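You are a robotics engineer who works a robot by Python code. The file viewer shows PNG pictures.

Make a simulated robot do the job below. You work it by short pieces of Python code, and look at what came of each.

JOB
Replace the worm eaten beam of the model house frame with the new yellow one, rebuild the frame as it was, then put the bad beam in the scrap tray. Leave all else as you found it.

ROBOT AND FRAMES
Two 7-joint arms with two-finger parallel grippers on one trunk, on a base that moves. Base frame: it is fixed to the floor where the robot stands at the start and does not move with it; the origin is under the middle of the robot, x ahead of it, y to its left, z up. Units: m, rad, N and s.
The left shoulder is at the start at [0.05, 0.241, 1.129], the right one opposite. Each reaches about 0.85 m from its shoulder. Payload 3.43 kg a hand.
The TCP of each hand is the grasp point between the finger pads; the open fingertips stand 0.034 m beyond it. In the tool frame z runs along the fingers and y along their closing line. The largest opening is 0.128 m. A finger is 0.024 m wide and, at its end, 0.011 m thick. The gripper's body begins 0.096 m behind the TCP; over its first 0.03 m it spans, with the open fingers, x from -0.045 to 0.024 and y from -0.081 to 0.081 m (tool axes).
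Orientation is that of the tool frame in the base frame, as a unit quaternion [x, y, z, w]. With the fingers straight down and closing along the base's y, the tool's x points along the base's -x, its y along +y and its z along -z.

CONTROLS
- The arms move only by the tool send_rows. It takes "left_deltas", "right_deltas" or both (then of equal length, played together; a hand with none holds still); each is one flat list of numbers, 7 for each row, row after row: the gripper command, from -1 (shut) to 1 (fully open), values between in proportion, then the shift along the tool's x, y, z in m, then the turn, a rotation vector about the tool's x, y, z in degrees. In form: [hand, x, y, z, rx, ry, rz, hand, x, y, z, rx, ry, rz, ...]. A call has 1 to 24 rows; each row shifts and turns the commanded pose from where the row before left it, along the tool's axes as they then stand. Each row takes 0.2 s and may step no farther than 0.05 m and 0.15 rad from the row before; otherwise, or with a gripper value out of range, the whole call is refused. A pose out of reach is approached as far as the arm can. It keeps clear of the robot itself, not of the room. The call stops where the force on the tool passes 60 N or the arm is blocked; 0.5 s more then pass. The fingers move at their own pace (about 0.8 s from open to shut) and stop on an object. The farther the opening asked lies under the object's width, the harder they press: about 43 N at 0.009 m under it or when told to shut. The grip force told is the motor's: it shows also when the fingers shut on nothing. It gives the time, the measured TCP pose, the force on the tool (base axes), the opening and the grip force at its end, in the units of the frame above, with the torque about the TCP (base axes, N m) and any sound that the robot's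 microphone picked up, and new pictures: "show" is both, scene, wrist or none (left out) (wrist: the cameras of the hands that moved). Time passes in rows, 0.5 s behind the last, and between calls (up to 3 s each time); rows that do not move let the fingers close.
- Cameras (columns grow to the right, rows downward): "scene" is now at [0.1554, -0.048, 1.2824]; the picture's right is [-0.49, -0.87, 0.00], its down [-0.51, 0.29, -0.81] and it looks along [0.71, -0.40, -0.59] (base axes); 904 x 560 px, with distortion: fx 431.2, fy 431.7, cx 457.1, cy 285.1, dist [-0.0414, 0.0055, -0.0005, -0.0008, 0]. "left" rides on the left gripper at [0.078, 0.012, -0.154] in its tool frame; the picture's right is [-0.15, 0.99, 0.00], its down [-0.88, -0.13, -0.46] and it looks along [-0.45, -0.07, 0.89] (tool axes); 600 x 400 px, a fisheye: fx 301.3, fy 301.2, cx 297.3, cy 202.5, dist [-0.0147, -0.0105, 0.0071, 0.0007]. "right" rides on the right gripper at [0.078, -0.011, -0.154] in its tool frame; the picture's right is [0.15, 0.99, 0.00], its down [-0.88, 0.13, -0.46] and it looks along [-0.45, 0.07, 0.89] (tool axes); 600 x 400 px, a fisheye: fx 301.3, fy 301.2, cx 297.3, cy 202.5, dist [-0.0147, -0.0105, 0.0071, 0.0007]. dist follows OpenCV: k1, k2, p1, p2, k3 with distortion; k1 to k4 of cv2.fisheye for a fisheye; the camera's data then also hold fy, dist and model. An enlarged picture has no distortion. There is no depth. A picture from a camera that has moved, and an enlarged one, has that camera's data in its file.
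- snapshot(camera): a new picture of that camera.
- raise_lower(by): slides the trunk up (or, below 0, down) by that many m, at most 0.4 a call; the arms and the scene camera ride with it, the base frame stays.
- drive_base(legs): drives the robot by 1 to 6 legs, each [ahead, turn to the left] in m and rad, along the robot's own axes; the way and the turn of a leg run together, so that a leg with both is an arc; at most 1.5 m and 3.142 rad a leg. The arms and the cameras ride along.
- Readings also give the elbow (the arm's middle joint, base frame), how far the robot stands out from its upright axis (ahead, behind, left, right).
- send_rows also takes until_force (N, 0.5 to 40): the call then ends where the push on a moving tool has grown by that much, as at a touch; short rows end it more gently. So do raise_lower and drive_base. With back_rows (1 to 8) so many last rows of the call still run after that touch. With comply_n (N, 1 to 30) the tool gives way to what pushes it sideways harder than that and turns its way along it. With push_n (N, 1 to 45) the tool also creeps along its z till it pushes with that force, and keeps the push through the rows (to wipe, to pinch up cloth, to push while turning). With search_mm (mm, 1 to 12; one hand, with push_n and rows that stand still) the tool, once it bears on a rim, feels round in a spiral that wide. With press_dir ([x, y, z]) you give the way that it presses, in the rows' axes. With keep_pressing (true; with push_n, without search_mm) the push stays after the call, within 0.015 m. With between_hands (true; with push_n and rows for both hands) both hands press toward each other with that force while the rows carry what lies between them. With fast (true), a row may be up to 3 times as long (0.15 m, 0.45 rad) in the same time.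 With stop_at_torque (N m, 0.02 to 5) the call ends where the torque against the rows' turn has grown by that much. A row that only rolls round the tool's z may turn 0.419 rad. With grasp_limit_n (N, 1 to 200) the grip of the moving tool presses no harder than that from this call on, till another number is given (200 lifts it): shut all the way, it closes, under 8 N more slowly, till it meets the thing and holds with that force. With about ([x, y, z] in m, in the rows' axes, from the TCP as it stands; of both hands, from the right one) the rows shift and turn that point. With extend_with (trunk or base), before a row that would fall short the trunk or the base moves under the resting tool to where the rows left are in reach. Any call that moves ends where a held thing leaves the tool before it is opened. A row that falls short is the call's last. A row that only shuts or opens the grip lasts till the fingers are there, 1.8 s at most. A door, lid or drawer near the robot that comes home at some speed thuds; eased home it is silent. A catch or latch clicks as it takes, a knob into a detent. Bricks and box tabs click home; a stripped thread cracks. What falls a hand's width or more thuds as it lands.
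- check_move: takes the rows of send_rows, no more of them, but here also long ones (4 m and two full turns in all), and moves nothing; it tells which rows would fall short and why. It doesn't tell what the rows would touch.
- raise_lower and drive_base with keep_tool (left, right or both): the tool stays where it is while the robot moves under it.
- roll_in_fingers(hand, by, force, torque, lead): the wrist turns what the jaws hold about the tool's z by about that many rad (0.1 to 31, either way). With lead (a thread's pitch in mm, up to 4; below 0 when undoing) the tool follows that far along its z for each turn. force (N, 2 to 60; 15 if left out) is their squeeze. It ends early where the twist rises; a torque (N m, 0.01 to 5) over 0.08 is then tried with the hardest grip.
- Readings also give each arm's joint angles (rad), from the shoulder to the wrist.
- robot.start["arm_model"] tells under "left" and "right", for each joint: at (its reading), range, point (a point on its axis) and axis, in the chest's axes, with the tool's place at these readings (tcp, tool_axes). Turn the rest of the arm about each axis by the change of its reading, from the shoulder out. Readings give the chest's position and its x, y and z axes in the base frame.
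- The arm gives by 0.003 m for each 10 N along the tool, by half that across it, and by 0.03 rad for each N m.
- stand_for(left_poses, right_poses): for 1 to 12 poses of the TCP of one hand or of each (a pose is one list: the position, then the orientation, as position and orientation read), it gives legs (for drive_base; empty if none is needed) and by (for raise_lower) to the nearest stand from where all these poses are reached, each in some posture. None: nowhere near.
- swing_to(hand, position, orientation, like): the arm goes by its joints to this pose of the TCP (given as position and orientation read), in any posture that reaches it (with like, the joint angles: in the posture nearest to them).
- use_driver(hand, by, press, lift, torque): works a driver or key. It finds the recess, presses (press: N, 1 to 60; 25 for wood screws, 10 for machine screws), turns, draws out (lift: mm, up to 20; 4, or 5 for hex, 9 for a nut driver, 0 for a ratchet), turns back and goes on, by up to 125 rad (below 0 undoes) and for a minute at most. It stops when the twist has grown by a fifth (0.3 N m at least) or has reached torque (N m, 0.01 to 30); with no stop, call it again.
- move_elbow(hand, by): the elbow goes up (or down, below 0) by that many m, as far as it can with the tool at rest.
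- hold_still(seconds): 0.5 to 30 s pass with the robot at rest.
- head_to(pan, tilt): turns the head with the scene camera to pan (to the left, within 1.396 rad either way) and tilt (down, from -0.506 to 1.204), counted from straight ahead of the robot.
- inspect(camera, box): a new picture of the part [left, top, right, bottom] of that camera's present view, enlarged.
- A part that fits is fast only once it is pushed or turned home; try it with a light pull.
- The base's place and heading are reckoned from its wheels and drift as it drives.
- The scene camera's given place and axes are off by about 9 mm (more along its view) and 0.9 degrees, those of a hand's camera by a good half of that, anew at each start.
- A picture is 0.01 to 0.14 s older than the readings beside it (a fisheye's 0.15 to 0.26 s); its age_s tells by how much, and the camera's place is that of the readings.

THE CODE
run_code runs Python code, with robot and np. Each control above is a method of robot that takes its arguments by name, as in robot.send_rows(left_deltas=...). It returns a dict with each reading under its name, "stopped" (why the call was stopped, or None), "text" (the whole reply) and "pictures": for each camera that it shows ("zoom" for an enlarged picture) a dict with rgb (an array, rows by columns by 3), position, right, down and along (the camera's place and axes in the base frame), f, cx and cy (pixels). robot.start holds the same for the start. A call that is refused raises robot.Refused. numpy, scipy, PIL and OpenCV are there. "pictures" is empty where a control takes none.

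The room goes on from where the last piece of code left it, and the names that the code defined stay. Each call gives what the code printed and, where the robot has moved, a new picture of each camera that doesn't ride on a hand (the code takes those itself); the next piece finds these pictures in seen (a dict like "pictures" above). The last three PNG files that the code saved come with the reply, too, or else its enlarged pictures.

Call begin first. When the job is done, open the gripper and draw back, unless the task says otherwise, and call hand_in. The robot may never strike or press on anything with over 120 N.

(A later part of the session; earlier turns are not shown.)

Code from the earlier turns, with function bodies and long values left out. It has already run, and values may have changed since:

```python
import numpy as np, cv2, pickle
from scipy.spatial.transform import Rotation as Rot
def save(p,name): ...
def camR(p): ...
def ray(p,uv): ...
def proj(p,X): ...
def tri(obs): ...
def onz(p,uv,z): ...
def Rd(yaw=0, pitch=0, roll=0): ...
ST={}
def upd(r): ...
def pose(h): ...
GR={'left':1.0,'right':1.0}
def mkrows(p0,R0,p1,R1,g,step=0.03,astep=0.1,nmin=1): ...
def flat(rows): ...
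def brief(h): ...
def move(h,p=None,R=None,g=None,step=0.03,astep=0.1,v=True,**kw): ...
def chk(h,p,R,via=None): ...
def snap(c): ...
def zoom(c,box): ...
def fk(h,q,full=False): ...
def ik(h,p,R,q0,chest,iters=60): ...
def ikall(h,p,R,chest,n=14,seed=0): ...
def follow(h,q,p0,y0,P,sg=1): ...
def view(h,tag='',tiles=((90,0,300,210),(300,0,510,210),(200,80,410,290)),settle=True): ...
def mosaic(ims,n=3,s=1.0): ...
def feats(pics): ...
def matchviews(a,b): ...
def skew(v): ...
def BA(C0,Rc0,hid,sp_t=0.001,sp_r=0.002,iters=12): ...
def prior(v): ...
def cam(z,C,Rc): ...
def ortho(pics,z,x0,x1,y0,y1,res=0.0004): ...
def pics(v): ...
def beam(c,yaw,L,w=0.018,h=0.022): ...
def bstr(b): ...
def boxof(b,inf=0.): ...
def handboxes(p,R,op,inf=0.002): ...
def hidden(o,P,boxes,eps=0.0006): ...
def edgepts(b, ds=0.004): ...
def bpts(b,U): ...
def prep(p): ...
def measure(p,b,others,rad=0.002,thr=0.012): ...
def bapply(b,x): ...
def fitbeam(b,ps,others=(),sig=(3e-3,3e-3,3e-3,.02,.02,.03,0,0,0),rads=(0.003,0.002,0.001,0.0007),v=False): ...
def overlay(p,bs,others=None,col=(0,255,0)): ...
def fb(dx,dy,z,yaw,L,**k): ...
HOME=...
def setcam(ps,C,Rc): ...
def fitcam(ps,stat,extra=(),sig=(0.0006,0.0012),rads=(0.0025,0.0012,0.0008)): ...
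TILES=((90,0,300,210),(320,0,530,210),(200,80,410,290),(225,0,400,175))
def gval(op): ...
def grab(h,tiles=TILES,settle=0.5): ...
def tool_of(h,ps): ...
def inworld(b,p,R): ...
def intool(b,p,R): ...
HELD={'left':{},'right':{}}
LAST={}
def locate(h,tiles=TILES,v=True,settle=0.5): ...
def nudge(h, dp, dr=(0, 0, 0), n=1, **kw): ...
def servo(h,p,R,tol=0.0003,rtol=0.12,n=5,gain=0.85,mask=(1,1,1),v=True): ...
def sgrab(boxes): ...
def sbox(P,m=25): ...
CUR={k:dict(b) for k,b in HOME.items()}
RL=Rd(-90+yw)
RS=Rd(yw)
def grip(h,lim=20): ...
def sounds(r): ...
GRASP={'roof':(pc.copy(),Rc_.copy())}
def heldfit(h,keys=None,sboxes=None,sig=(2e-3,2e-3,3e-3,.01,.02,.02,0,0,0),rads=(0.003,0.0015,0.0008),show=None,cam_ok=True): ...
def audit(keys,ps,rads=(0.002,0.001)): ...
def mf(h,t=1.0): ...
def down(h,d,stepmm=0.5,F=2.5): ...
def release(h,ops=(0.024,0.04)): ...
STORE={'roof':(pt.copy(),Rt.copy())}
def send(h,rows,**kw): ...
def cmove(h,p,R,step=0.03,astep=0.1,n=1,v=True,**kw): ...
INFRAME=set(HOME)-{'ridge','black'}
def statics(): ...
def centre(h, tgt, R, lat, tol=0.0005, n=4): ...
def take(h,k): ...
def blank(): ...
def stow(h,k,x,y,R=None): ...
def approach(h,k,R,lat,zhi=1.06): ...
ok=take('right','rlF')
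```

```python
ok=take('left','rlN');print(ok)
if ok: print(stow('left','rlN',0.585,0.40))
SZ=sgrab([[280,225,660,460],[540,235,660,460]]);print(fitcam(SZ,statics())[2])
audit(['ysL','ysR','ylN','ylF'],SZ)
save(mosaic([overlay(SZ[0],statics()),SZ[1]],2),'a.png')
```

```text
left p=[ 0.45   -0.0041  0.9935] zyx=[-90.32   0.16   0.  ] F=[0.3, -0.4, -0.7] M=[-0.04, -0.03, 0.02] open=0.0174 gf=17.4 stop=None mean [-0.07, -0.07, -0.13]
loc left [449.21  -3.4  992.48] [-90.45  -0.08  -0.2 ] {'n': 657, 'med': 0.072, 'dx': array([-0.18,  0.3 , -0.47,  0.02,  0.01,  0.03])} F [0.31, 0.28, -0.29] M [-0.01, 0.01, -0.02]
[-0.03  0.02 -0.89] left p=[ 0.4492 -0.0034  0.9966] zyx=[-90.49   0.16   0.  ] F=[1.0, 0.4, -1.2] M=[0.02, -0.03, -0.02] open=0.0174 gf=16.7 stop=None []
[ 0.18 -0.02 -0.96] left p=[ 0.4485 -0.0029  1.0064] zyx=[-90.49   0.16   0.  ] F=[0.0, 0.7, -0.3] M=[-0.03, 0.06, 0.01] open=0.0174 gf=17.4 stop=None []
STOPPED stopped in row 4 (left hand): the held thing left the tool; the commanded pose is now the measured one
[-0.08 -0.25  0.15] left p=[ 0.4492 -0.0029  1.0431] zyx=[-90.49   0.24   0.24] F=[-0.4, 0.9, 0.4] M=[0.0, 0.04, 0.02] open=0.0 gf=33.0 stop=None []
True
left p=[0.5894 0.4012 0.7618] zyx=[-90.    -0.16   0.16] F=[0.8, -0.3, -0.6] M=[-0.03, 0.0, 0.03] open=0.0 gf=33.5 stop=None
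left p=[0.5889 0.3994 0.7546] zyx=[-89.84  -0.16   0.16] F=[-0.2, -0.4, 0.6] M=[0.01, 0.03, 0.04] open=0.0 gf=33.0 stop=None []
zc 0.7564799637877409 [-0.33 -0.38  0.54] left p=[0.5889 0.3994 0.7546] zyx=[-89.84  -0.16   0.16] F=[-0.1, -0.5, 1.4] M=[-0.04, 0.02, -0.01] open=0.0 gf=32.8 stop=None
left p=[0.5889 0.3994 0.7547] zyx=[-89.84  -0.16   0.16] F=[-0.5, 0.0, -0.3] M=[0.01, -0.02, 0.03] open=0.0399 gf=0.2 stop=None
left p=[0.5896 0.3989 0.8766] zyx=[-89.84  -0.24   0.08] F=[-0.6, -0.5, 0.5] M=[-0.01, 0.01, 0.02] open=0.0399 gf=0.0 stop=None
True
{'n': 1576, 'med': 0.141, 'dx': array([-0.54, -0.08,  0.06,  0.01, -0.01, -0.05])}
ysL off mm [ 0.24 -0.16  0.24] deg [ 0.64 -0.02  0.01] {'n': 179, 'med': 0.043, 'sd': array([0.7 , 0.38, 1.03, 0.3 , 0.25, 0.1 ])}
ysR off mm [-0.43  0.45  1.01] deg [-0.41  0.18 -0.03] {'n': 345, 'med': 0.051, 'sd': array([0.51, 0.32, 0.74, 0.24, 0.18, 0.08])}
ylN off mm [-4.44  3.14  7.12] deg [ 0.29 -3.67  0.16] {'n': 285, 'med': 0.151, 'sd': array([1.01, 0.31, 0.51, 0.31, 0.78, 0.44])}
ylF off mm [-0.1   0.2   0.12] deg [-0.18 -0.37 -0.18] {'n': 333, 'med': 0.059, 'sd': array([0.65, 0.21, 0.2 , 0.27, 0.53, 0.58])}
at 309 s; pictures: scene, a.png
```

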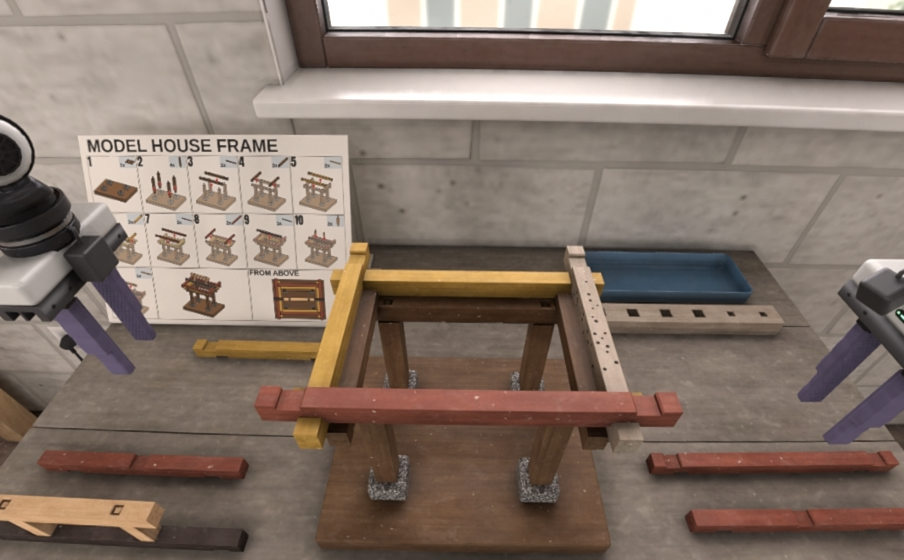

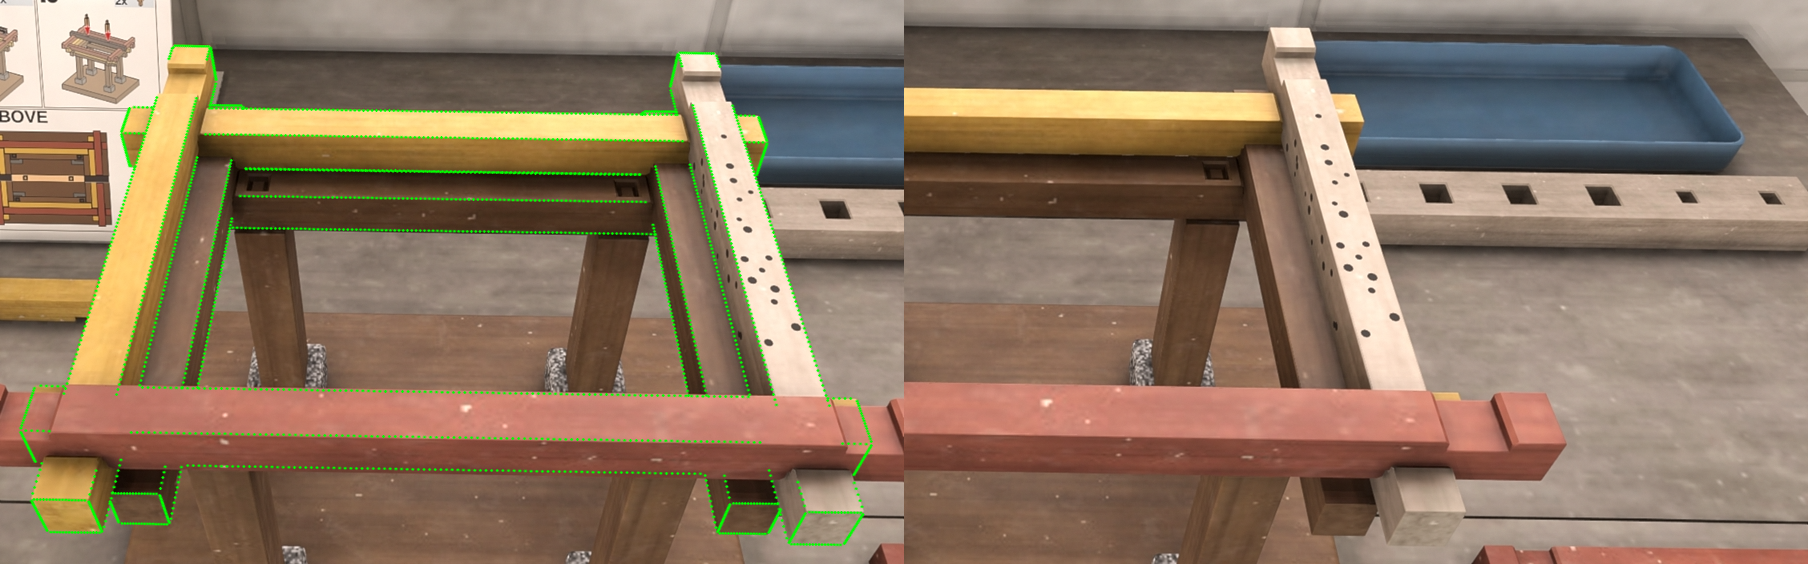

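```python
CUR['rlN']=dict(HOME['rlN']);INFRAME.add('rlN');STORE.pop('rlN',None)
move('left',[0.55,0.36,1.06],RL,v=False)
move('left',[0.47,0.03,1.06],RL)
locate('left')
SZ=sgrab([[240,225,700,460],[240,360,390,460],[550,365,700,465]]);print(fitcam(SZ,statics())[2])
audit(['rlN','ysL','ysR','ylN','ylF'],SZ+LAST['left'][0])
save(mosaic(SZ[1:],2),'a.png')
save(mosaic([overlay(p,statics()) for p in LAST['left'][0]],4,0.75),'b.png')
print(ST['text'])
```

```text
left p=[0.4741 0.0266 1.0607] zyx=[-90.49   0.16   0.  ] F=[0.4, -0.3, 0.4] M=[-0.02, 0.01, 0.01] open=0.0399 gf=0.0 stop=None
loc left [ 473.86   28.2  1059.78] [-90.43  -0.1   -0.1 ] {'n': 765, 'med': 0.107, 'dx': array([-0.54,  0.71,  0.2 ,  0.04, -0.08,  0.03])} F [-0.01, 0.24, 0.14] M [0.02, -0.04, -0.02]
{'n': 1146, 'med': 0.116, 'dx': array([-0.48,  0.22, -0.17, -0.01, -0.01, -0.02])}
rlN off mm [ 0.03 -0.    0.02] deg [ 0.01  0.17 -0.02] {'n': 589, 'med': 0.082, 'sd': array([0.09, 0.04, 0.08, 0.22, 0.06, 0.03])}
ysL off mm [ 0.12 -0.02  0.3 ] deg [ 0.4  -0.13  0.07] {'n': 257, 'med': 0.061, 'sd': array([0.09, 0.06, 0.18, 0.29, 0.09, 0.05])}
ysR off mm [0.2  0.14 0.13] deg [-0.49 -0.07  0.12] {'n': 253, 'med': 0.065, 'sd': array([0.15, 0.11, 0.24, 0.3 , 0.08, 0.04])}
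ylN off mm [0.   0.06 0.01] deg [ 0.    0.02 -0.38] {'n': 14, 'med': 0.043, 'sd': array([0.51, 3.  , 2.98, 1.14, 1.14, 1.25])}
ylF off mm [ 0.15  0.2  -0.13] deg [-0.22 -0.17 -0.1 ] {'n': 189, 'med': 0.038, 'sd': array([0.22, 0.29, 0.58, 0.29, 0.37, 0.19])}
clock: 314.3
left_position: [0.4741, 0.0267, 1.0606]
left_orientation: [0.71, 0.704, -0.001, 0.0]
left_ft_force: [0.1, -0.2, -0.4]
left_mean force: [-0.01, 0.24, 0.14]
left_moment: [0.02, -0.04, -0.02]
left_opening: 0.0399
left_grip_force: 0.0
left_joint angles: [2.152, 0.325, -1.707, 1.754, 2.122, -1.534, -0.197]
left_elbow: [0.4001, 0.3225, 1.2969]
right_position: [0.5121, -0.398, 0.8741]
right_orientation: [0.708, 0.707, -0.002, 0.0]
right_ft_force: [-0.6, -0.4, 1.0]
right_mean force: [-0.31, 0.07, 0.09]
right_moment: [0.0, -0.02, -0.03]
right_opening: 0.0396
right_grip_force: 0.1
right_joint angles: [1.932, 1.285, -2.073, 1.859, -1.518, 1.398, -1.026]
right_elbow: [0.2489, -0.5329, 1.1617]
trunk travel left (down, up): [-0.305, 0.096]
robot x, y, heading: [0.0976, 0.0003, 0.0]
stands out: [0.479, 0.28, 0.376, 0.599]
chest position: [0.098, -0.0001, 1.1329]
chest axes: [[1.0, -0.0016, 0.0], [0.0016, 1.0, -0.0001], [0.0, 0.0001, 1.0]]
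head pan, tilt: [0.002, 0.749]
at 314 s; pictures: scene, a.png, b.png
```

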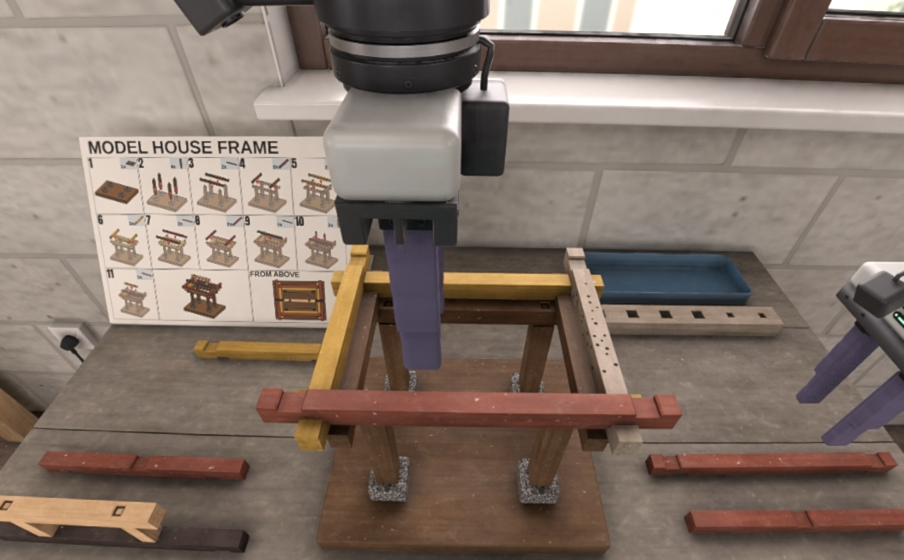

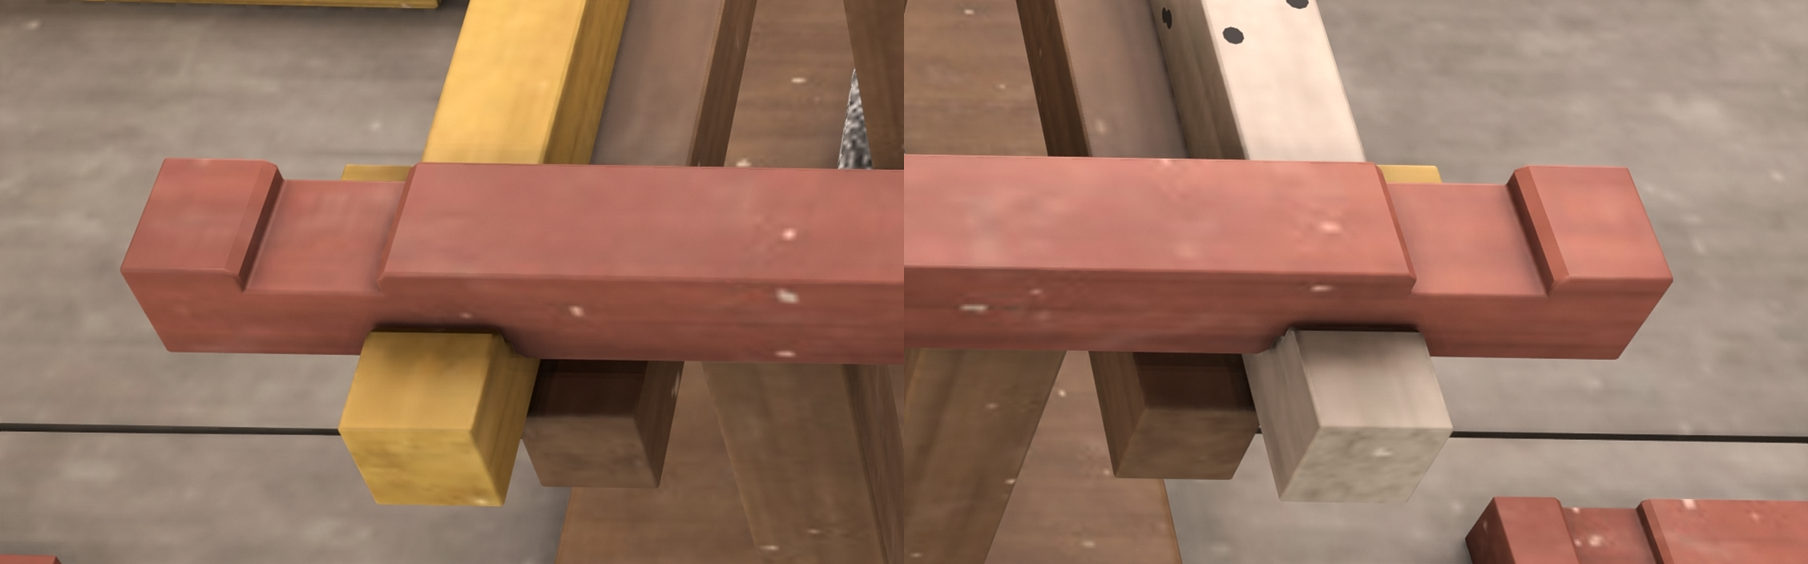

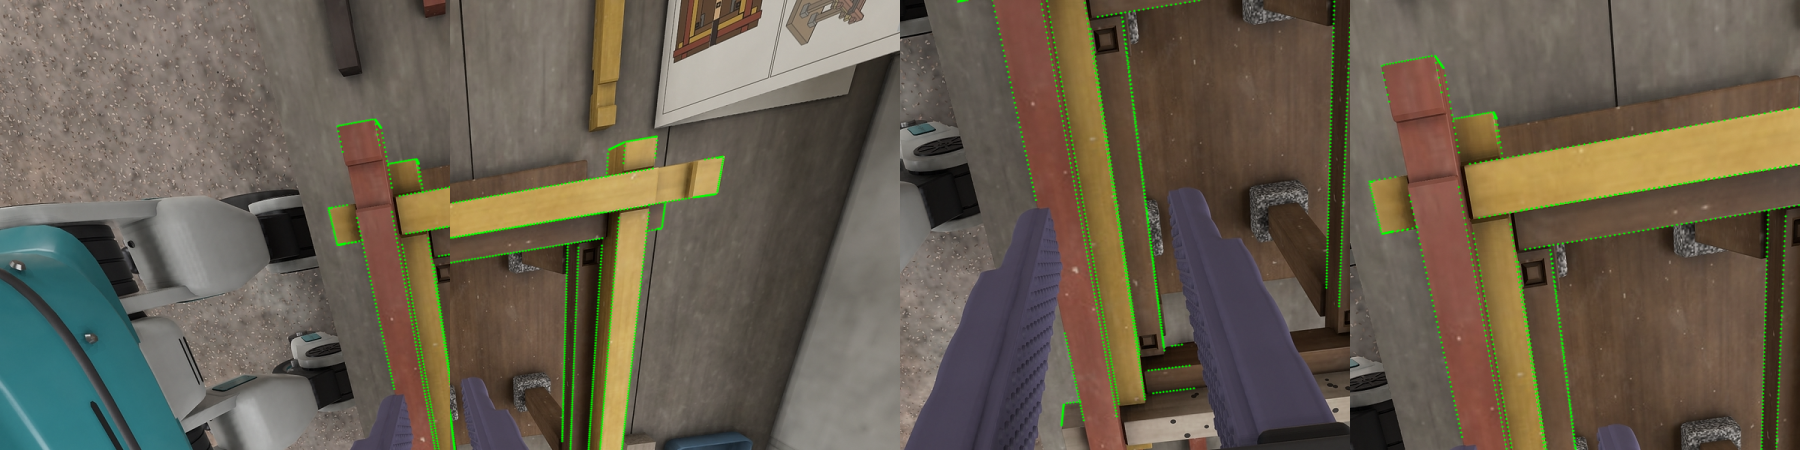

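```python
class Lost(Exception): pass
_send1=send
def send(h,rows,**kw):
    r=_send1(h,rows,**kw)
    s=sounds(r)
    if s: print('SOUND',s)
    if HELD[h] and GR[h]==-1 and (ST[h+'_opening']<0.014 or 'left the tool' in str(r['stopped'])):
        print(r['text']);raise Lost(h)
    if r['stopped'] and 'until_force' not in kw and 'push_n' not in kw:
        print(r['text']);raise Lost('stopped '+h)
    return r
def take(h,k,lim=30):
    grip(h,lim);pc,Rc_=locate(h)
    HELD[h]={k:intool(CUR[k],pc,Rc_)};GRASP[k]=(pc.copy(),Rc_.copy());INFRAME.discard(k)
    F=np.array(ST[h+'_mean force'])
    if np.abs(F).max()>3: print('side force high');return False
    for dz,n in((0.005,4),(0.010,5)):
        r=nudge(h,np.r_[np.clip(F[:2]*0.0004,-0.001,0.001),dz],n=n,until_force=6);F=mf(h);print(F,brief(h))
        if r['stopped'] or np.abs(F).max()>3: return False
    r=nudge(h,[0,0,0.025],n=8);print(mf(h),brief(h))
    return True
tgt=approach('left','rlN',RL,0,zhi=1.05)
blank()
```

```text
left p=[ 0.4477 -0.0032  1.0229] zyx=[-90.     0.24  -0.08] F=[-0.7, 0.0, -0.9] M=[-0.02, 0.01, -0.01] open=0.0399 gf=0.0 stop=None
loc left [ 447.7    -3.22 1021.9 ] [-89.99  -0.16  -0.13] {'n': 724, 'med': 0.083, 'dx': array([ 0.29,  0.21, -0.94,  0.03, -0.01, -0.05])} F [0.06, -0.26, 0.26] M [0.01, 0.0, 0.0]
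left p=[ 0.4485 -0.0042  0.9899] zyx=[-90.     0.16  -0.16] F=[-0.2, 0.4, -0.6] M=[0.02, -0.01, 0.03] open=0.0399 gf=0.0 stop=None
loc left [449.32  -3.74 990.42] [-89.96  -0.14  -0.17] {'n': 647, 'med': 0.08, 'dx': array([ 0.54, -0.11, -0.32,  0.01, -0.03, -0.01])} F [-0.16, -0.2, 0.27] M [0.01, 0.03, -0.02]
  err [-0.41  0.13  1.18] [ 0.14 -0.17 -0.35]
  err [-0.45 -0.63  0.08] [-0.42 -0.13  0.14]
at 320 s; pictures: scene, z.png
```

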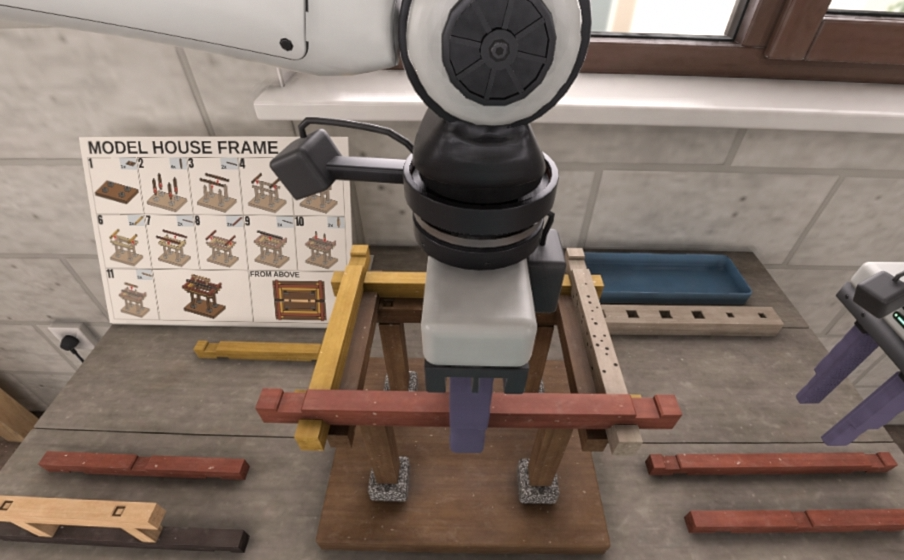

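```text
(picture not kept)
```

```python
ok=take('left','rlN',30);print(ok)
for i in range(2):
    mf('left',2.0);locate('left');o=heldfit('left',sboxes=[[230,320,710,460]]);print(brief('left'))
save(mosaic([LAST['left'][0][2],LAST['scene'][0]],2),'a.png')
```

```text
left p=[ 0.4497 -0.0027  0.9923] zyx=[-90.32   0.16   0.49] F=[0.0, -0.1, 0.0] M=[-0.02, 0.03, -0.01] open=0.0178 gf=25.9 stop=None mean [0.16, -0.01, -0.14]
loc left [449.17  -3.07 991.59] [-90.43   0.4   -0.13] {'n': 656, 'med': 0.081, 'dx': array([ 0.24, -0.33, -0.47, -0.05, -0.01,  0.03])} F [0.12, -0.09, -0.1] M [-0.01, 0.01, -0.01]
[-0.11  0.14 -0.87] left p=[ 0.45   -0.0041  0.9968] zyx=[-90.32   0.16   0.49] F=[-0.9, 0.2, -1.3] M=[-0.04, 0.0, 0.0] open=0.0178 gf=25.5 stop=None
[-0.17  0.06 -0.72] left p=[ 0.4505 -0.0019  1.0084] zyx=[-90.32   0.08   0.41] F=[-0.3, -1.0, -0.5] M=[0.02, 0.0, 0.0] open=0.0178 gf=25.7 stop=None
[-0.01  0.09 -0.91] left p=[ 0.449  -0.0039  1.031 ] zyx=[-90.32   0.08   0.41] F=[-0.8, 0.2, -0.2] M=[0.0, -0.01, -0.01] open=0.0178 gf=24.7 stop=None
True
loc left [ 449.1    -3.71 1031.53] [-90.44   0.26  -0.13] {'n': 647, 'med': 0.146, 'dx': array([-0.45, -0.15,  0.2 , -0.01, -0.  , -0.04])} F [-0.23, -0.14, -0.66] M [0.03, 0.04, 0.01]
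 held rlN c=[ 449.3   -4.5 1016.7] yaw=89.61 pitch=0.03 roll=-0.19 L=319.6 w=17.8 h=21.6 {'n': 186, 'med': 0.04, 'sd': array([0.21, 0.08, 0.13, 0.33, 0.11, 0.07])} slip mm [ 0.45 -0.16  0.18]
left p=[ 0.449  -0.0039  1.031 ] zyx=[-90.32   0.08   0.41] F=[0.2, 0.4, -0.7] M=[0.03, 0.04, 0.01] open=0.0178 gf=25.8 stop=None
loc left [ 449.1    -3.72 1031.53] [-90.44   0.26  -0.13] {'n': 647, 'med': 0.147, 'dx': array([-0.45, -0.15,  0.19, -0.01, -0.  , -0.04])} F [0.01, 0.04, -0.55] M [-0.02, 0.0, 0.0]
 held rlN c=[ 449.3   -4.4 1016.7] yaw=89.59 pitch=0.05 roll=-0.17 L=319.6 w=17.8 h=21.6 {'n': 186, 'med': 0.045, 'sd': array([0.21, 0.08, 0.13, 0.33, 0.11, 0.07])} slip mm [ 0.45 -0.13  0.19]
left p=[ 0.449  -0.0039  1.031 ] zyx=[-90.32   0.08   0.41] F=[-0.2, 0.2, -0.4] M=[-0.02, 0.0, 0.0] open=0.0178 gf=25.1 stop=None
at 336 s; pictures: scene, a.png
```

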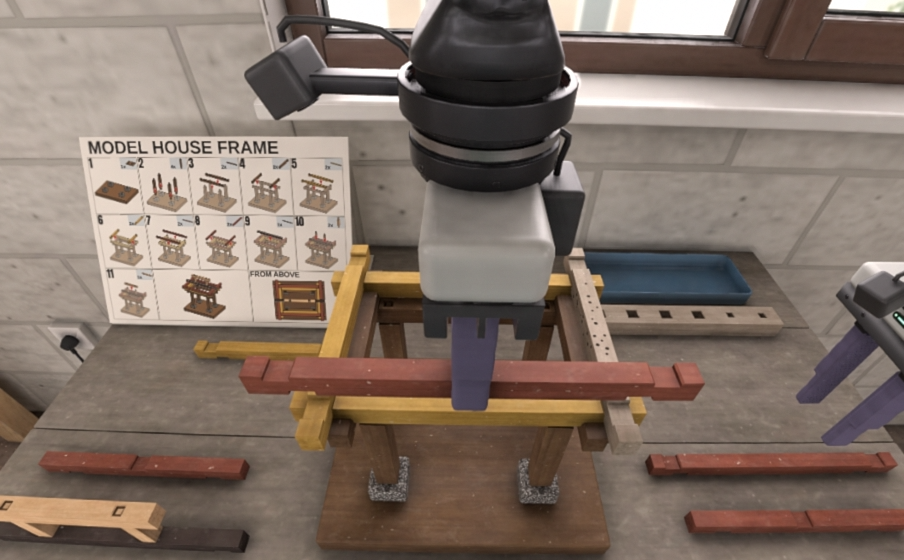

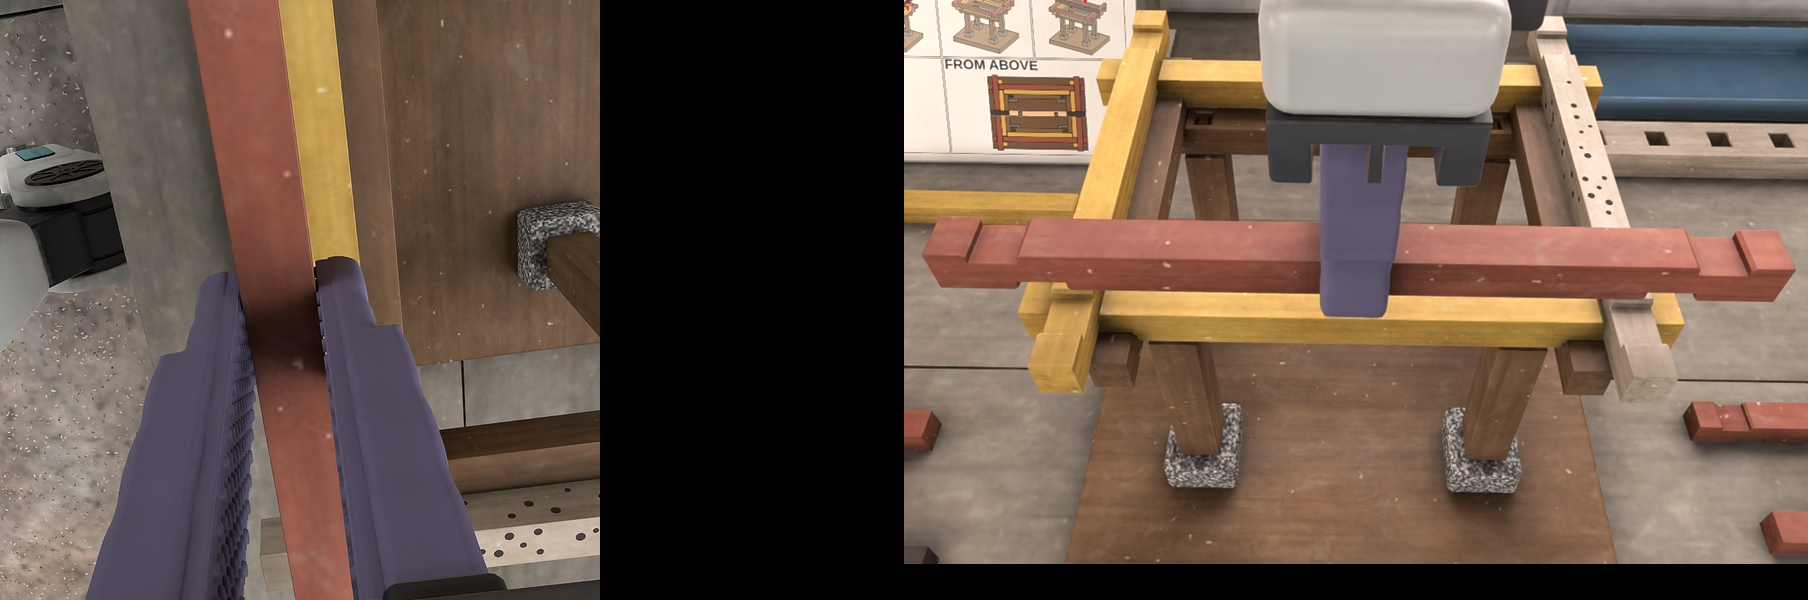

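```python
print(stow('left','rlN',0.585,0.40))
SZ=sgrab([[280,225,660,460],[540,235,660,460],[280,235,400,460]]);print(fitcam(SZ,statics())[2])
audit(['ysL','ysR','ylN','ylF'],SZ)
save(overlay(SZ[0],statics()),'a.png')
```

```text
left p=[0.5852 0.3999 0.7613] zyx=[-90.    -0.08   0.24] F=[-0.3, 0.1, -1.2] M=[-0.04, 0.02, 0.0] open=0.0178 gf=25.4 stop=None
STOPPED stopped in row 13 (left hand): the force on the tool changed by as much as was asked; the commanded pose now lies on the row's line, as far along as the tool got
left p=[0.5844 0.3996 0.7568] zyx=[-89.84  -0.08   0.41] F=[0.0, -0.1, -1.1] M=[0.11, 0.0, -0.01] open=0.0178 gf=25.1 stop=stopped in row 13 (left hand): the force on the tool changed by as much as was asked; the commanded pose now lies on the row's line, as far along as the tool got []
zc 0.7555885876554399 [-0.02 -0.05 -0.08] left p=[0.5844 0.3997 0.7568] zyx=[-89.84  -0.08   0.41] F=[0.2, 0.2, 0.6] M=[0.08, 0.02, 0.0] open=0.0178 gf=25.2 stop=None
left p=[0.5844 0.3996 0.7568] zyx=[-89.84  -0.08   0.41] F=[0.3, -0.7, -0.9] M=[0.01, -0.03, -0.02] open=0.0396 gf=0.0 stop=None
left p=[0.586  0.4004 0.8762] zyx=[-89.84  -0.08   0.41] F=[-0.2, -0.3, 0.7] M=[0.0, 0.02, -0.01] open=0.0396 gf=0.0 stop=None
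True
{'n': 2272, 'med': 0.108, 'dx': array([-0.94,  0.4 ,  0.23, -0.03, -0.02, -0.05])}
ysL off mm [ 0.17 -0.3   0.4 ] deg [0.63 0.04 0.11] {'n': 360, 'med': 0.04, 'sd': array([0.52, 0.28, 0.75, 0.21, 0.18, 0.07])}
ysR off mm [-0.28  0.37  0.86] deg [-0.59  0.14  0.03] {'n': 356, 'med': 0.045, 'sd': array([0.5 , 0.31, 0.72, 0.22, 0.17, 0.08])}
ylN off mm [-0.11  0.07  0.2 ] deg [ 0.01 -0.04 -0.01] {'n': 456, 'med': 0.036, 'sd': array([0.59, 0.1 , 0.16, 0.19, 0.47, 0.28])}
ylF off mm [-0.18  0.06  0.15] deg [-0.03 -0.27 -0.03] {'n': 473, 'med': 0.069, 'sd': array([0.59, 0.18, 0.17, 0.23, 0.48, 0.53])}
at 353 s; pictures: scene, a.png
```

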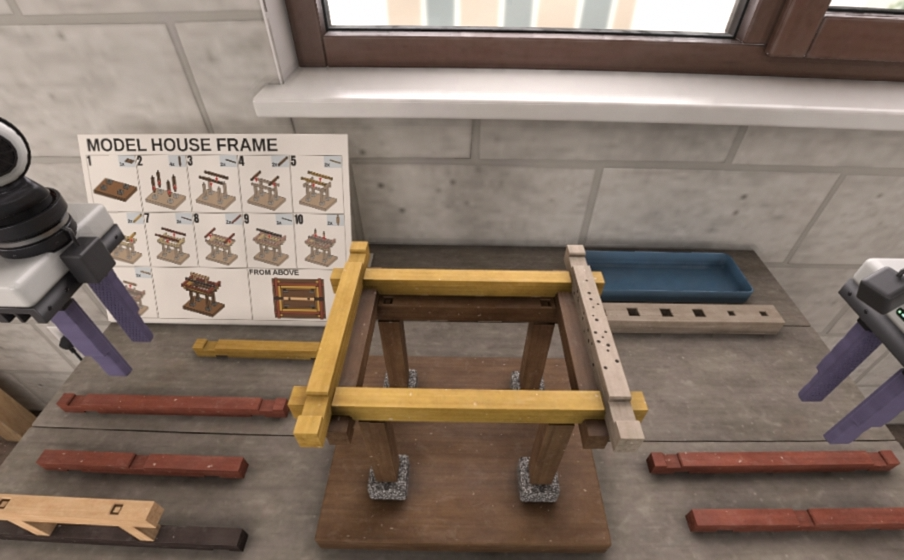

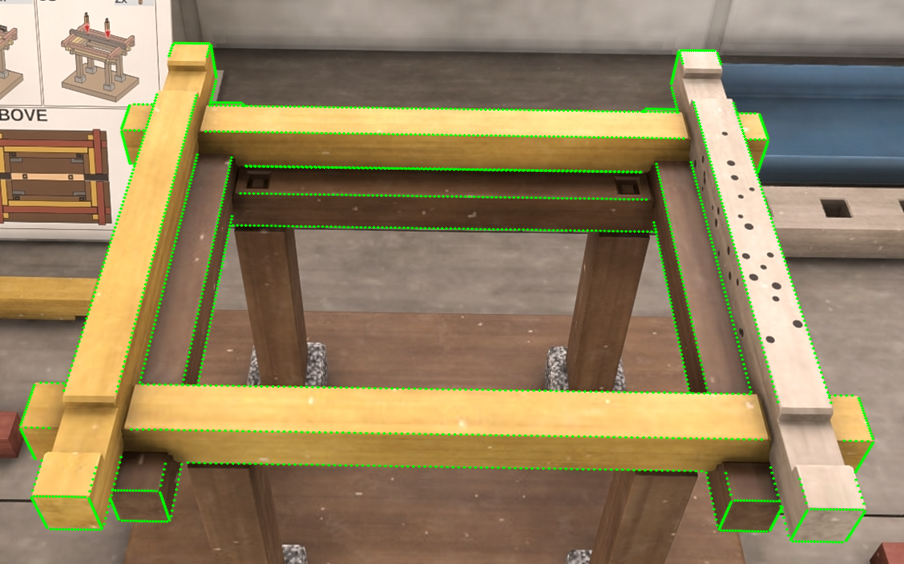

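```python
tgt=approach('right','ysR',RS,1,zhi=1.03)
save(mosaic([overlay(p,statics()) for p in LAST['right'][0]],4,0.6),'a.png')
```

```text
right p=[ 0.5367 -0.1249  1.0083] zyx=[-0.23  0.11  0.  ] F=[-0.1, 0.3, 0.2] M=[0.03, 0.0, 0.01] open=0.0396 gf=0.1 stop=None
loc right [ 535.64 -124.75 1007.99] [-0.24  0.12 -0.13] {'n': 457, 'med': 0.172, 'dx': array([-1.21,  0.76, -0.31, -0.03,  0.02, -0.04])} F [-0.1, -0.33, 0.35] M [0.0, 0.03, -0.04]
right p=[ 0.5401 -0.1225  0.9794] zyx=[-0.69  0.34 -0.11] F=[-0.4, 0.2, 0.3] M=[-0.02, 0.0, 0.0] open=0.0396 gf=0.0 stop=None
loc right [ 539.8  -122.08  980.32] [-0.64  0.17 -0.08] {'n': 357, 'med': 0.137, 'dx': array([-0.24,  0.57, -0.07,  0.02,  0.01, -0.05])} F [0.08, 0.03, 0.12] M [0.01, 0.01, 0.02]
  err [-1.55 -2.02 -0.72] [ 0.08 -0.17  0.33]
  err [ 0.88 -0.41 -0.07] [ 0.16  0.38 -0.12]
at 363 s; pictures: scene, a.png
```

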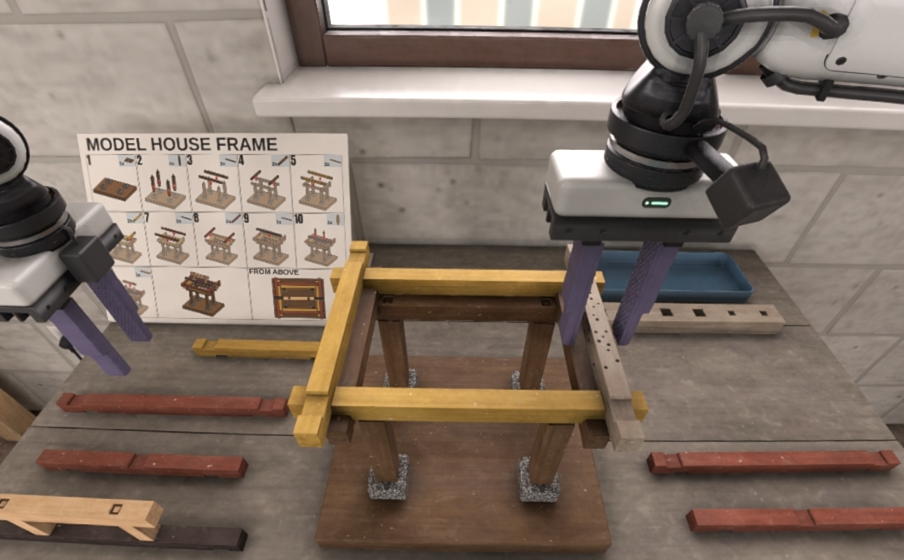

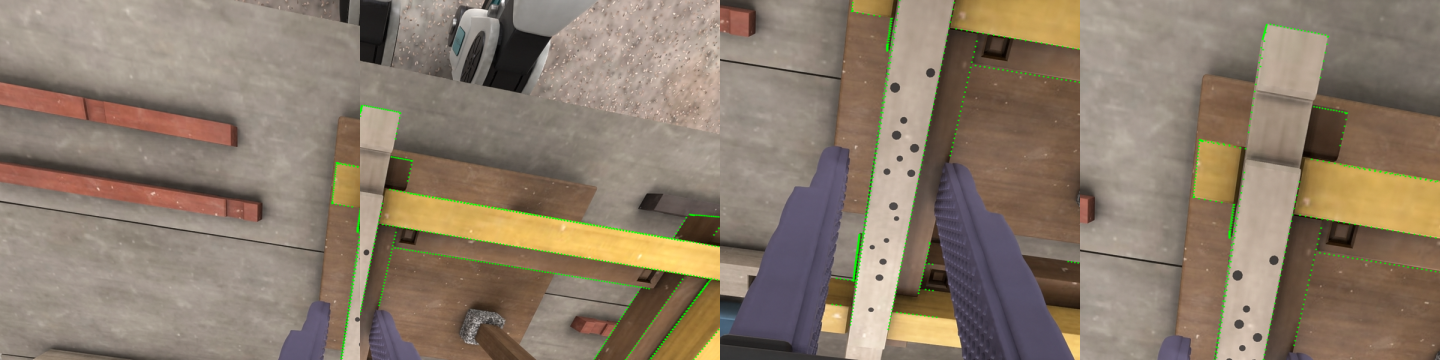

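```python
ok=take('right','ysR',22);print(ok)
if ok:
    print(stow('right','ysR',0.60,-0.38))
    CUR['bad']=CUR.pop('ysR');STORE['bad']=STORE.pop('ysR')
SZ=sgrab([[280,225,660,460],[540,235,660,460],[280,235,400,460]]);print(fitcam(SZ,statics())[2])
audit(['ysL','ylN','ylF','bsR'],SZ)
save(overlay(SZ[0],statics()),'a.png')
```

```text
right p=[ 0.5375 -0.1235  0.9803] zyx=[-0.34 -0.34 -0.12] F=[-0.7, 0.5, 0.0] M=[0.01, -0.04, 0.01] open=0.0174 gf=21.5 stop=None mean [-0.3, 0.08, -0.22]
loc right [ 537.43 -124.61  980.36] [-0.19 -0.39 -0.12] {'n': 369, 'med': 0.154, 'dx': array([-0.61, -0.52, -0.1 ,  0.01,  0.01,  0.  ])} F [0.33, 0.71, 0.48] M [-0.03, 0.01, 0.03]
[ 0.08  0.08 -0.35] right p=[ 0.5381 -0.1243  0.9838] zyx=[-0.34 -0.34 -0.12] F=[0.3, 0.4, -0.1] M=[0.0, -0.02, -0.03] open=0.0172 gf=21.5 stop=None
[-0.29  0.36 -0.42] right p=[ 0.5363 -0.1239  0.9925] zyx=[-0.34 -0.34 -0.12] F=[0.4, -0.1, 0.1] M=[0.0, 0.0, -0.01] open=0.0172 gf=21.3 stop=None
[ 0.02 -0.01 -0.55] right p=[ 0.5385 -0.1244  1.0193] zyx=[-0.34 -0.34 -0.12] F=[0.9, -0.6, -0.9] M=[-0.02, -0.01, -0.01] open=0.0172 gf=21.4 stop=None
True
right p=[ 0.6033 -0.3793  0.7637] zyx=[-90.49  -0.08  -0.08] F=[0.9, -1.0, -0.7] M=[-0.01, 0.02, 0.0] open=0.0172 gf=21.7 stop=None
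STOPPED stopped in row 18 (right hand): the force on the tool changed by as much as was asked; the commanded pose now lies on the row's line, as far along as the tool got
right p=[ 0.6027 -0.381   0.7557] zyx=[-90.16  -0.24  -0.24] F=[0.0, 1.0, -0.7] M=[-0.03, -0.02, 0.0] open=0.0174 gf=21.3 stop=stopped in row 18 (right hand): the force on the tool changed by as much as was asked; the commanded pose now lies on the row's line, as far along as the tool got []
zc 0.7563634337108898 [-0.04  0.43  0.79] right p=[ 0.6027 -0.3813  0.7561] zyx=[-90.24  -0.     0.16] F=[-0.2, 0.1, 0.6] M=[-0.19, -0.01, -0.02] open=0.0175 gf=21.9 stop=None
right p=[ 0.6026 -0.3815  0.7559] zyx=[-90.24  -0.     0.49] F=[0.2, -0.5, 1.2] M=[-0.02, -0.01, -0.03] open=0.0397 gf=0.1 stop=None
right p=[ 0.6023 -0.378   0.875 ] zyx=[-90.24  -0.     0.49] F=[0.4, 0.2, 0.5] M=[0.01, 0.02, 0.0] open=0.0397 gf=0.1 stop=None
True
{'n': 2062, 'med': 0.101, 'dx': array([-0.76,  0.25, -0.45, -0.02, -0.06, -0.03])}
ysL off mm [ 0.22 -0.07  0.15] deg [ 0.69 -0.04  0.05] {'n': 360, 'med': 0.046, 'sd': array([0.52, 0.28, 0.77, 0.21, 0.19, 0.07])}
ylN off mm [ 0.06 -0.03 -0.05] deg [ 0.1  -0.12  0.08] {'n': 469, 'med': 0.039, 'sd': array([0.58, 0.11, 0.17, 0.19, 0.48, 0.28])}
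ylF off mm [ 0.06  0.29 -0.  ] deg [-0.14 -0.26 -0.16] {'n': 486, 'med': 0.063, 'sd': array([0.54, 0.17, 0.15, 0.23, 0.45, 0.48])}
bsR off mm [-0.32  0.13  0.38] deg [-0.49  0.05 -0.06] {'n': 270, 'med': 0.049, 'sd': array([0.56, 0.3 , 0.85, 0.25, 0.21, 0.08])}
at 393 s; pictures: scene, a.png
```

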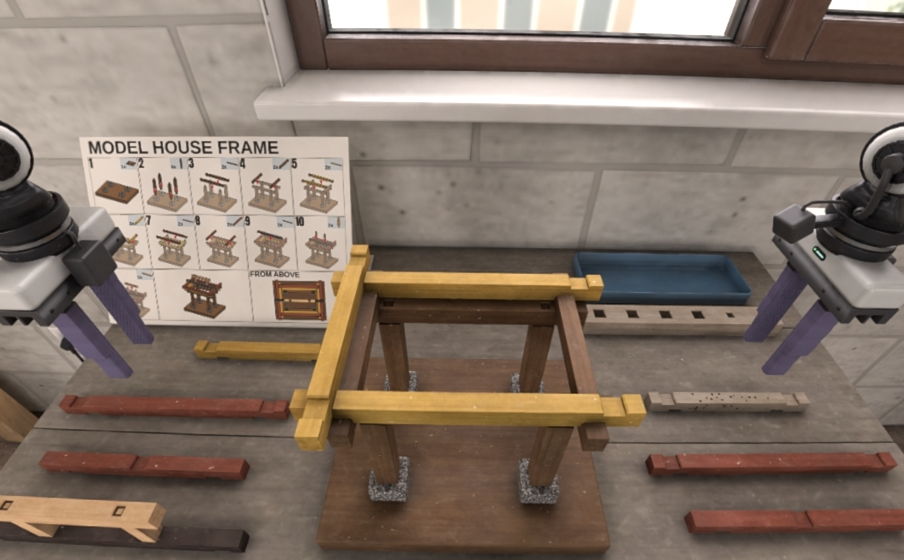

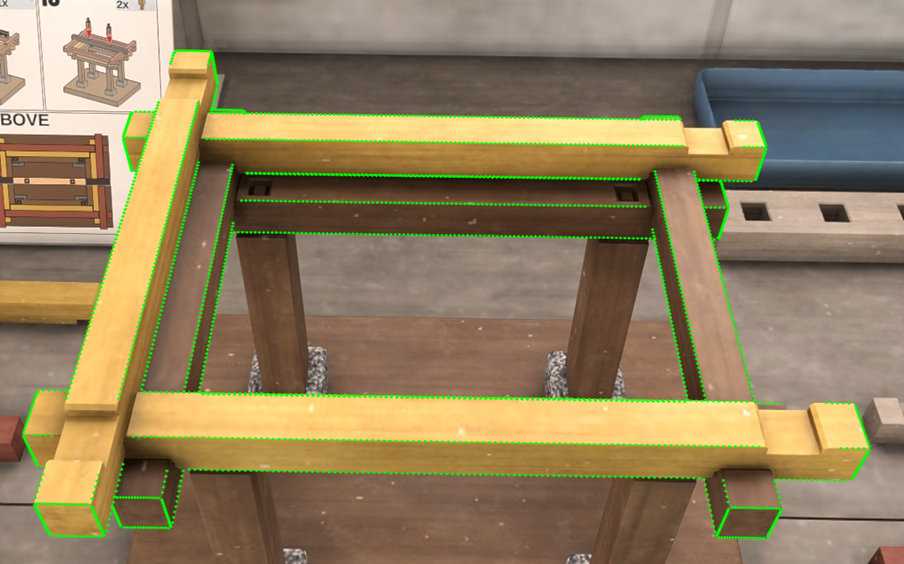

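```python
def seetable(h,k,tiles=TILES[2:],rads=(0.004,0.002,0.001)):
    ps,pt,Rt=grab(h,tiles);LAST[h]=(ps,pt,Rt)
    oth=[boxof(CUR[o],0.001) for o in CUR if o!=k]
    b,info=fitbeam(CUR[k],ps,oth,sig=(3e-3,3e-3,7e-4,.002,.002,.02,0,0,0),rads=rads)
    print('  see',k,bstr(b),info);return b,pt,Rt
def toolfor(b):
    yaw=np.degrees(np.arctan2(b['R'][1,0],b['R'][0,0]));yaw=(yaw+180)%180-180
    return b['c']+[0,0,0.015],Rd(yaw)
def over(h,k,dz=0.035):
    tgt,R=toolfor(CUR[k]);p,R0=pose(h)
    via=[([p[0],p[1],max(p[2],0.87)],R0),([tgt[0],tgt[1],0.87],R)]
    t=chk(h,tgt,R,via=via)
    if 'every row' not in t: print(t);raise Lost('reach')
    for pp,RR in via: move(h,pp,RR,v=False)
    move(h,tgt+[0,0,dz],R,step=0.02)
    b,pt,Rt=seetable(h,k);CUR[k]=b;return b,pt,Rt
b,pt,Rt=over('left','new')
save(mosaic([overlay(p,[b]) for p in LAST['left'][0]]+[snap('left')],3),'a.png')
```

```text
left p=[0.6886 0.2975 0.7918] zyx=[-90.89   0.16  -0.16] F=[0.2, -0.2, 0.6] M=[0.01, -0.04, -0.02] open=0.0396 gf=0.0 stop=None
  see new c=[685.8 296.9 740.9] yaw=89.22 pitch=0.01 roll=-0.29 L=229.6 w=17.8 h=21.6 {'n': 67, 'med': 0.008, 'sd': array([0.19, 0.1 , 0.7 , 0.11, 0.11, 0.08])}
at 397 s; pictures: scene, a.png
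```

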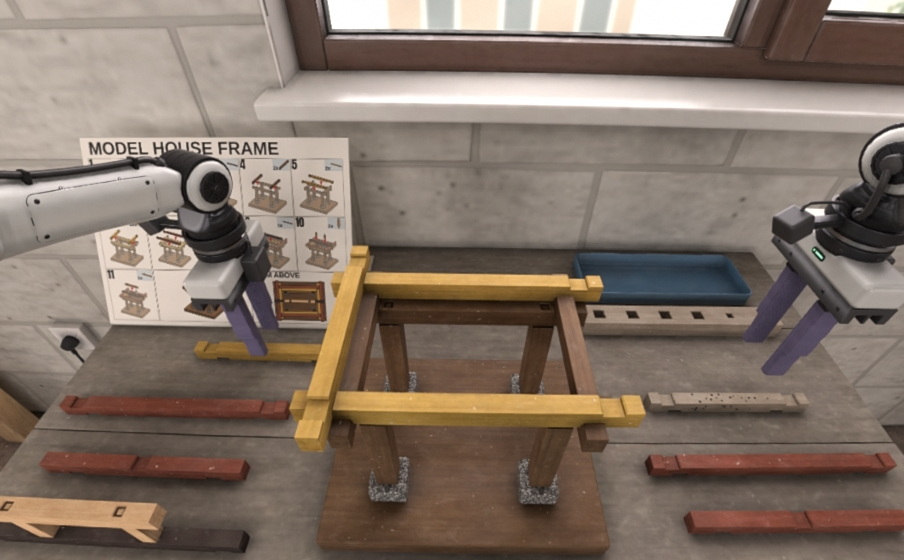

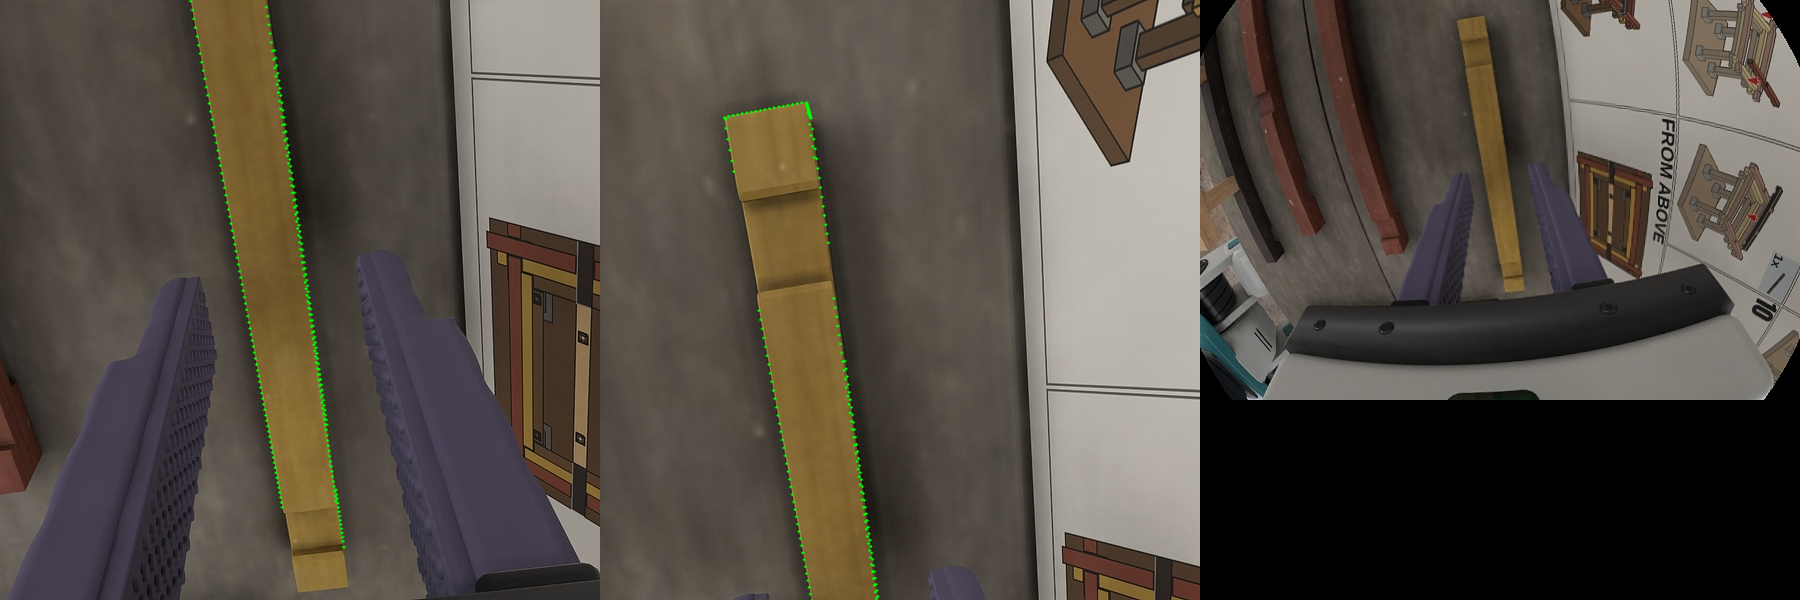

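```python
def picktable(h,k,lim=30,keys=None,kz=None):
    keys=keys or [k]
    ps,pt,Rt=LAST[h];tgt,R=toolfor(CUR[kz or k])
    nudge(h,tgt+[0,0,0.001]-pt,np.degrees(Rot.from_matrix(R@Rt.T).as_rotvec())*0.6,n=7,until_force=5);print(brief(h))
    if ST['stopped']: raise Lost('touch')
    for i in range(4):
        b,pt,Rt=seetable(h,k,rads=(0.002,0.001));d=b['c']-CUR[k]['c'];dR=b['R']@CUR[k]['R'].T
        tg,R=toolfor(dict(CUR[kz or k],c=CUR[kz or k]['c']+d,R=dR@CUR[kz or k]['R']));dp=tg-pt;dr=np.degrees(Rot.from_matrix(R@Rt.T).as_rotvec())
        print('  err',np.round(dp*1e3,2),np.round(dr,2))
        if (abs(dp[0])<0.001 and abs(dp[1])<0.002 and abs(dp[2])<0.0012 and np.abs(dr).max()<0.45) or i==3: break
        nudge(h,dp*0.8,dr*0.6,n=2)
    grip(h,lim)
    b,pt,Rt=seetable(h,k,rads=(0.002,0.001));d=b['c']-CUR[k]['c'];dR=b['R']@CUR[k]['R'].T
    HELD[h]={kk:intool(dict(CUR[kk],c=CUR[kk]['c']+d,R=dR@CUR[kk]['R']),pt,Rt) for kk in keys}
    for kk in keys: print('  in hand',kk,bstr(HELD[h][kk]))
    nudge(h,[0,0,0.012],n=5);print(mf(h),brief(h))
    nudge(h,[0,0,0.03],n=6);print(mf(h),brief(h))
picktable('left','new')
save(mosaic([overlay(p,[inworld(HELD['left']['new'],*LAST['left'][1:])]) for p in LAST['left'][0]],3,0.7),'a.png')
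```

```text
left p=[0.6837 0.299  0.7567] zyx=[-90.89   0.08  -0.08] F=[0.5, -0.2, -0.9] M=[0.0, 0.01, 0.01] open=0.0396 gf=0.1 stop=None
  see new c=[685.  296.3 740.9] yaw=89.25 pitch=0.01 roll=-0.29 L=229.6 w=17.8 h=21.6 {'n': 61, 'med': 0.006, 'sd': array([0.2 , 0.11, 0.7 , 0.11, 0.11, 0.09])}
  err [ 1.03 -1.58 -0.07] [ 0.15 -0.19  0.1 ]
  see new c=[684.6 296.1 740.9] yaw=89.17 pitch=0.01 roll=-0.29 L=229.6 w=17.8 h=21.6 {'n': 62, 'med': 0.006, 'sd': array([0.21, 0.11, 0.7 , 0.11, 0.11, 0.09])}
  err [-0.37  0.6  -0.72] [-0.36  0.39  0.13]
left p=[0.6845 0.2956 0.7568] zyx=[-90.65  -0.41   0.56] F=[0.1, -0.2, 0.4] M=[-0.03, -0.02, 0.0] open=0.0173 gf=25.8 stop=None mean [-0.15, 0.05, -0.24]
  see new c=[685.2 296.2 740.9] yaw=89.30 pitch=0.01 roll=-0.29 L=229.6 w=17.8 h=21.6 {'n': 52, 'med': 0.006, 'sd': array([0.21, 0.11, 0.7 , 0.11, 0.11, 0.09])}
  in hand new c=[ 0.4  0.1 15.6] yaw=-0.01 pitch=-0.41 roll=-179.89 L=229.6 w=17.8 h=21.6
[ 0.07  0.13 -0.61] left p=[0.6842 0.2966 0.7675] zyx=[-90.65  -0.49   0.48] F=[-0.4, -0.3, -0.2] M=[0.02, 0.0, -0.01] open=0.0175 gf=25.8 stop=None
[-0.13 -0.06 -0.35] left p=[0.6855 0.2956 0.7991] zyx=[-90.73  -0.49   0.32] F=[0.5, 0.1, -0.4] M=[-0.01, 0.0, 0.02] open=0.0175 gf=25.5 stop=None
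at 409 s; pictures: scene, a.png
```

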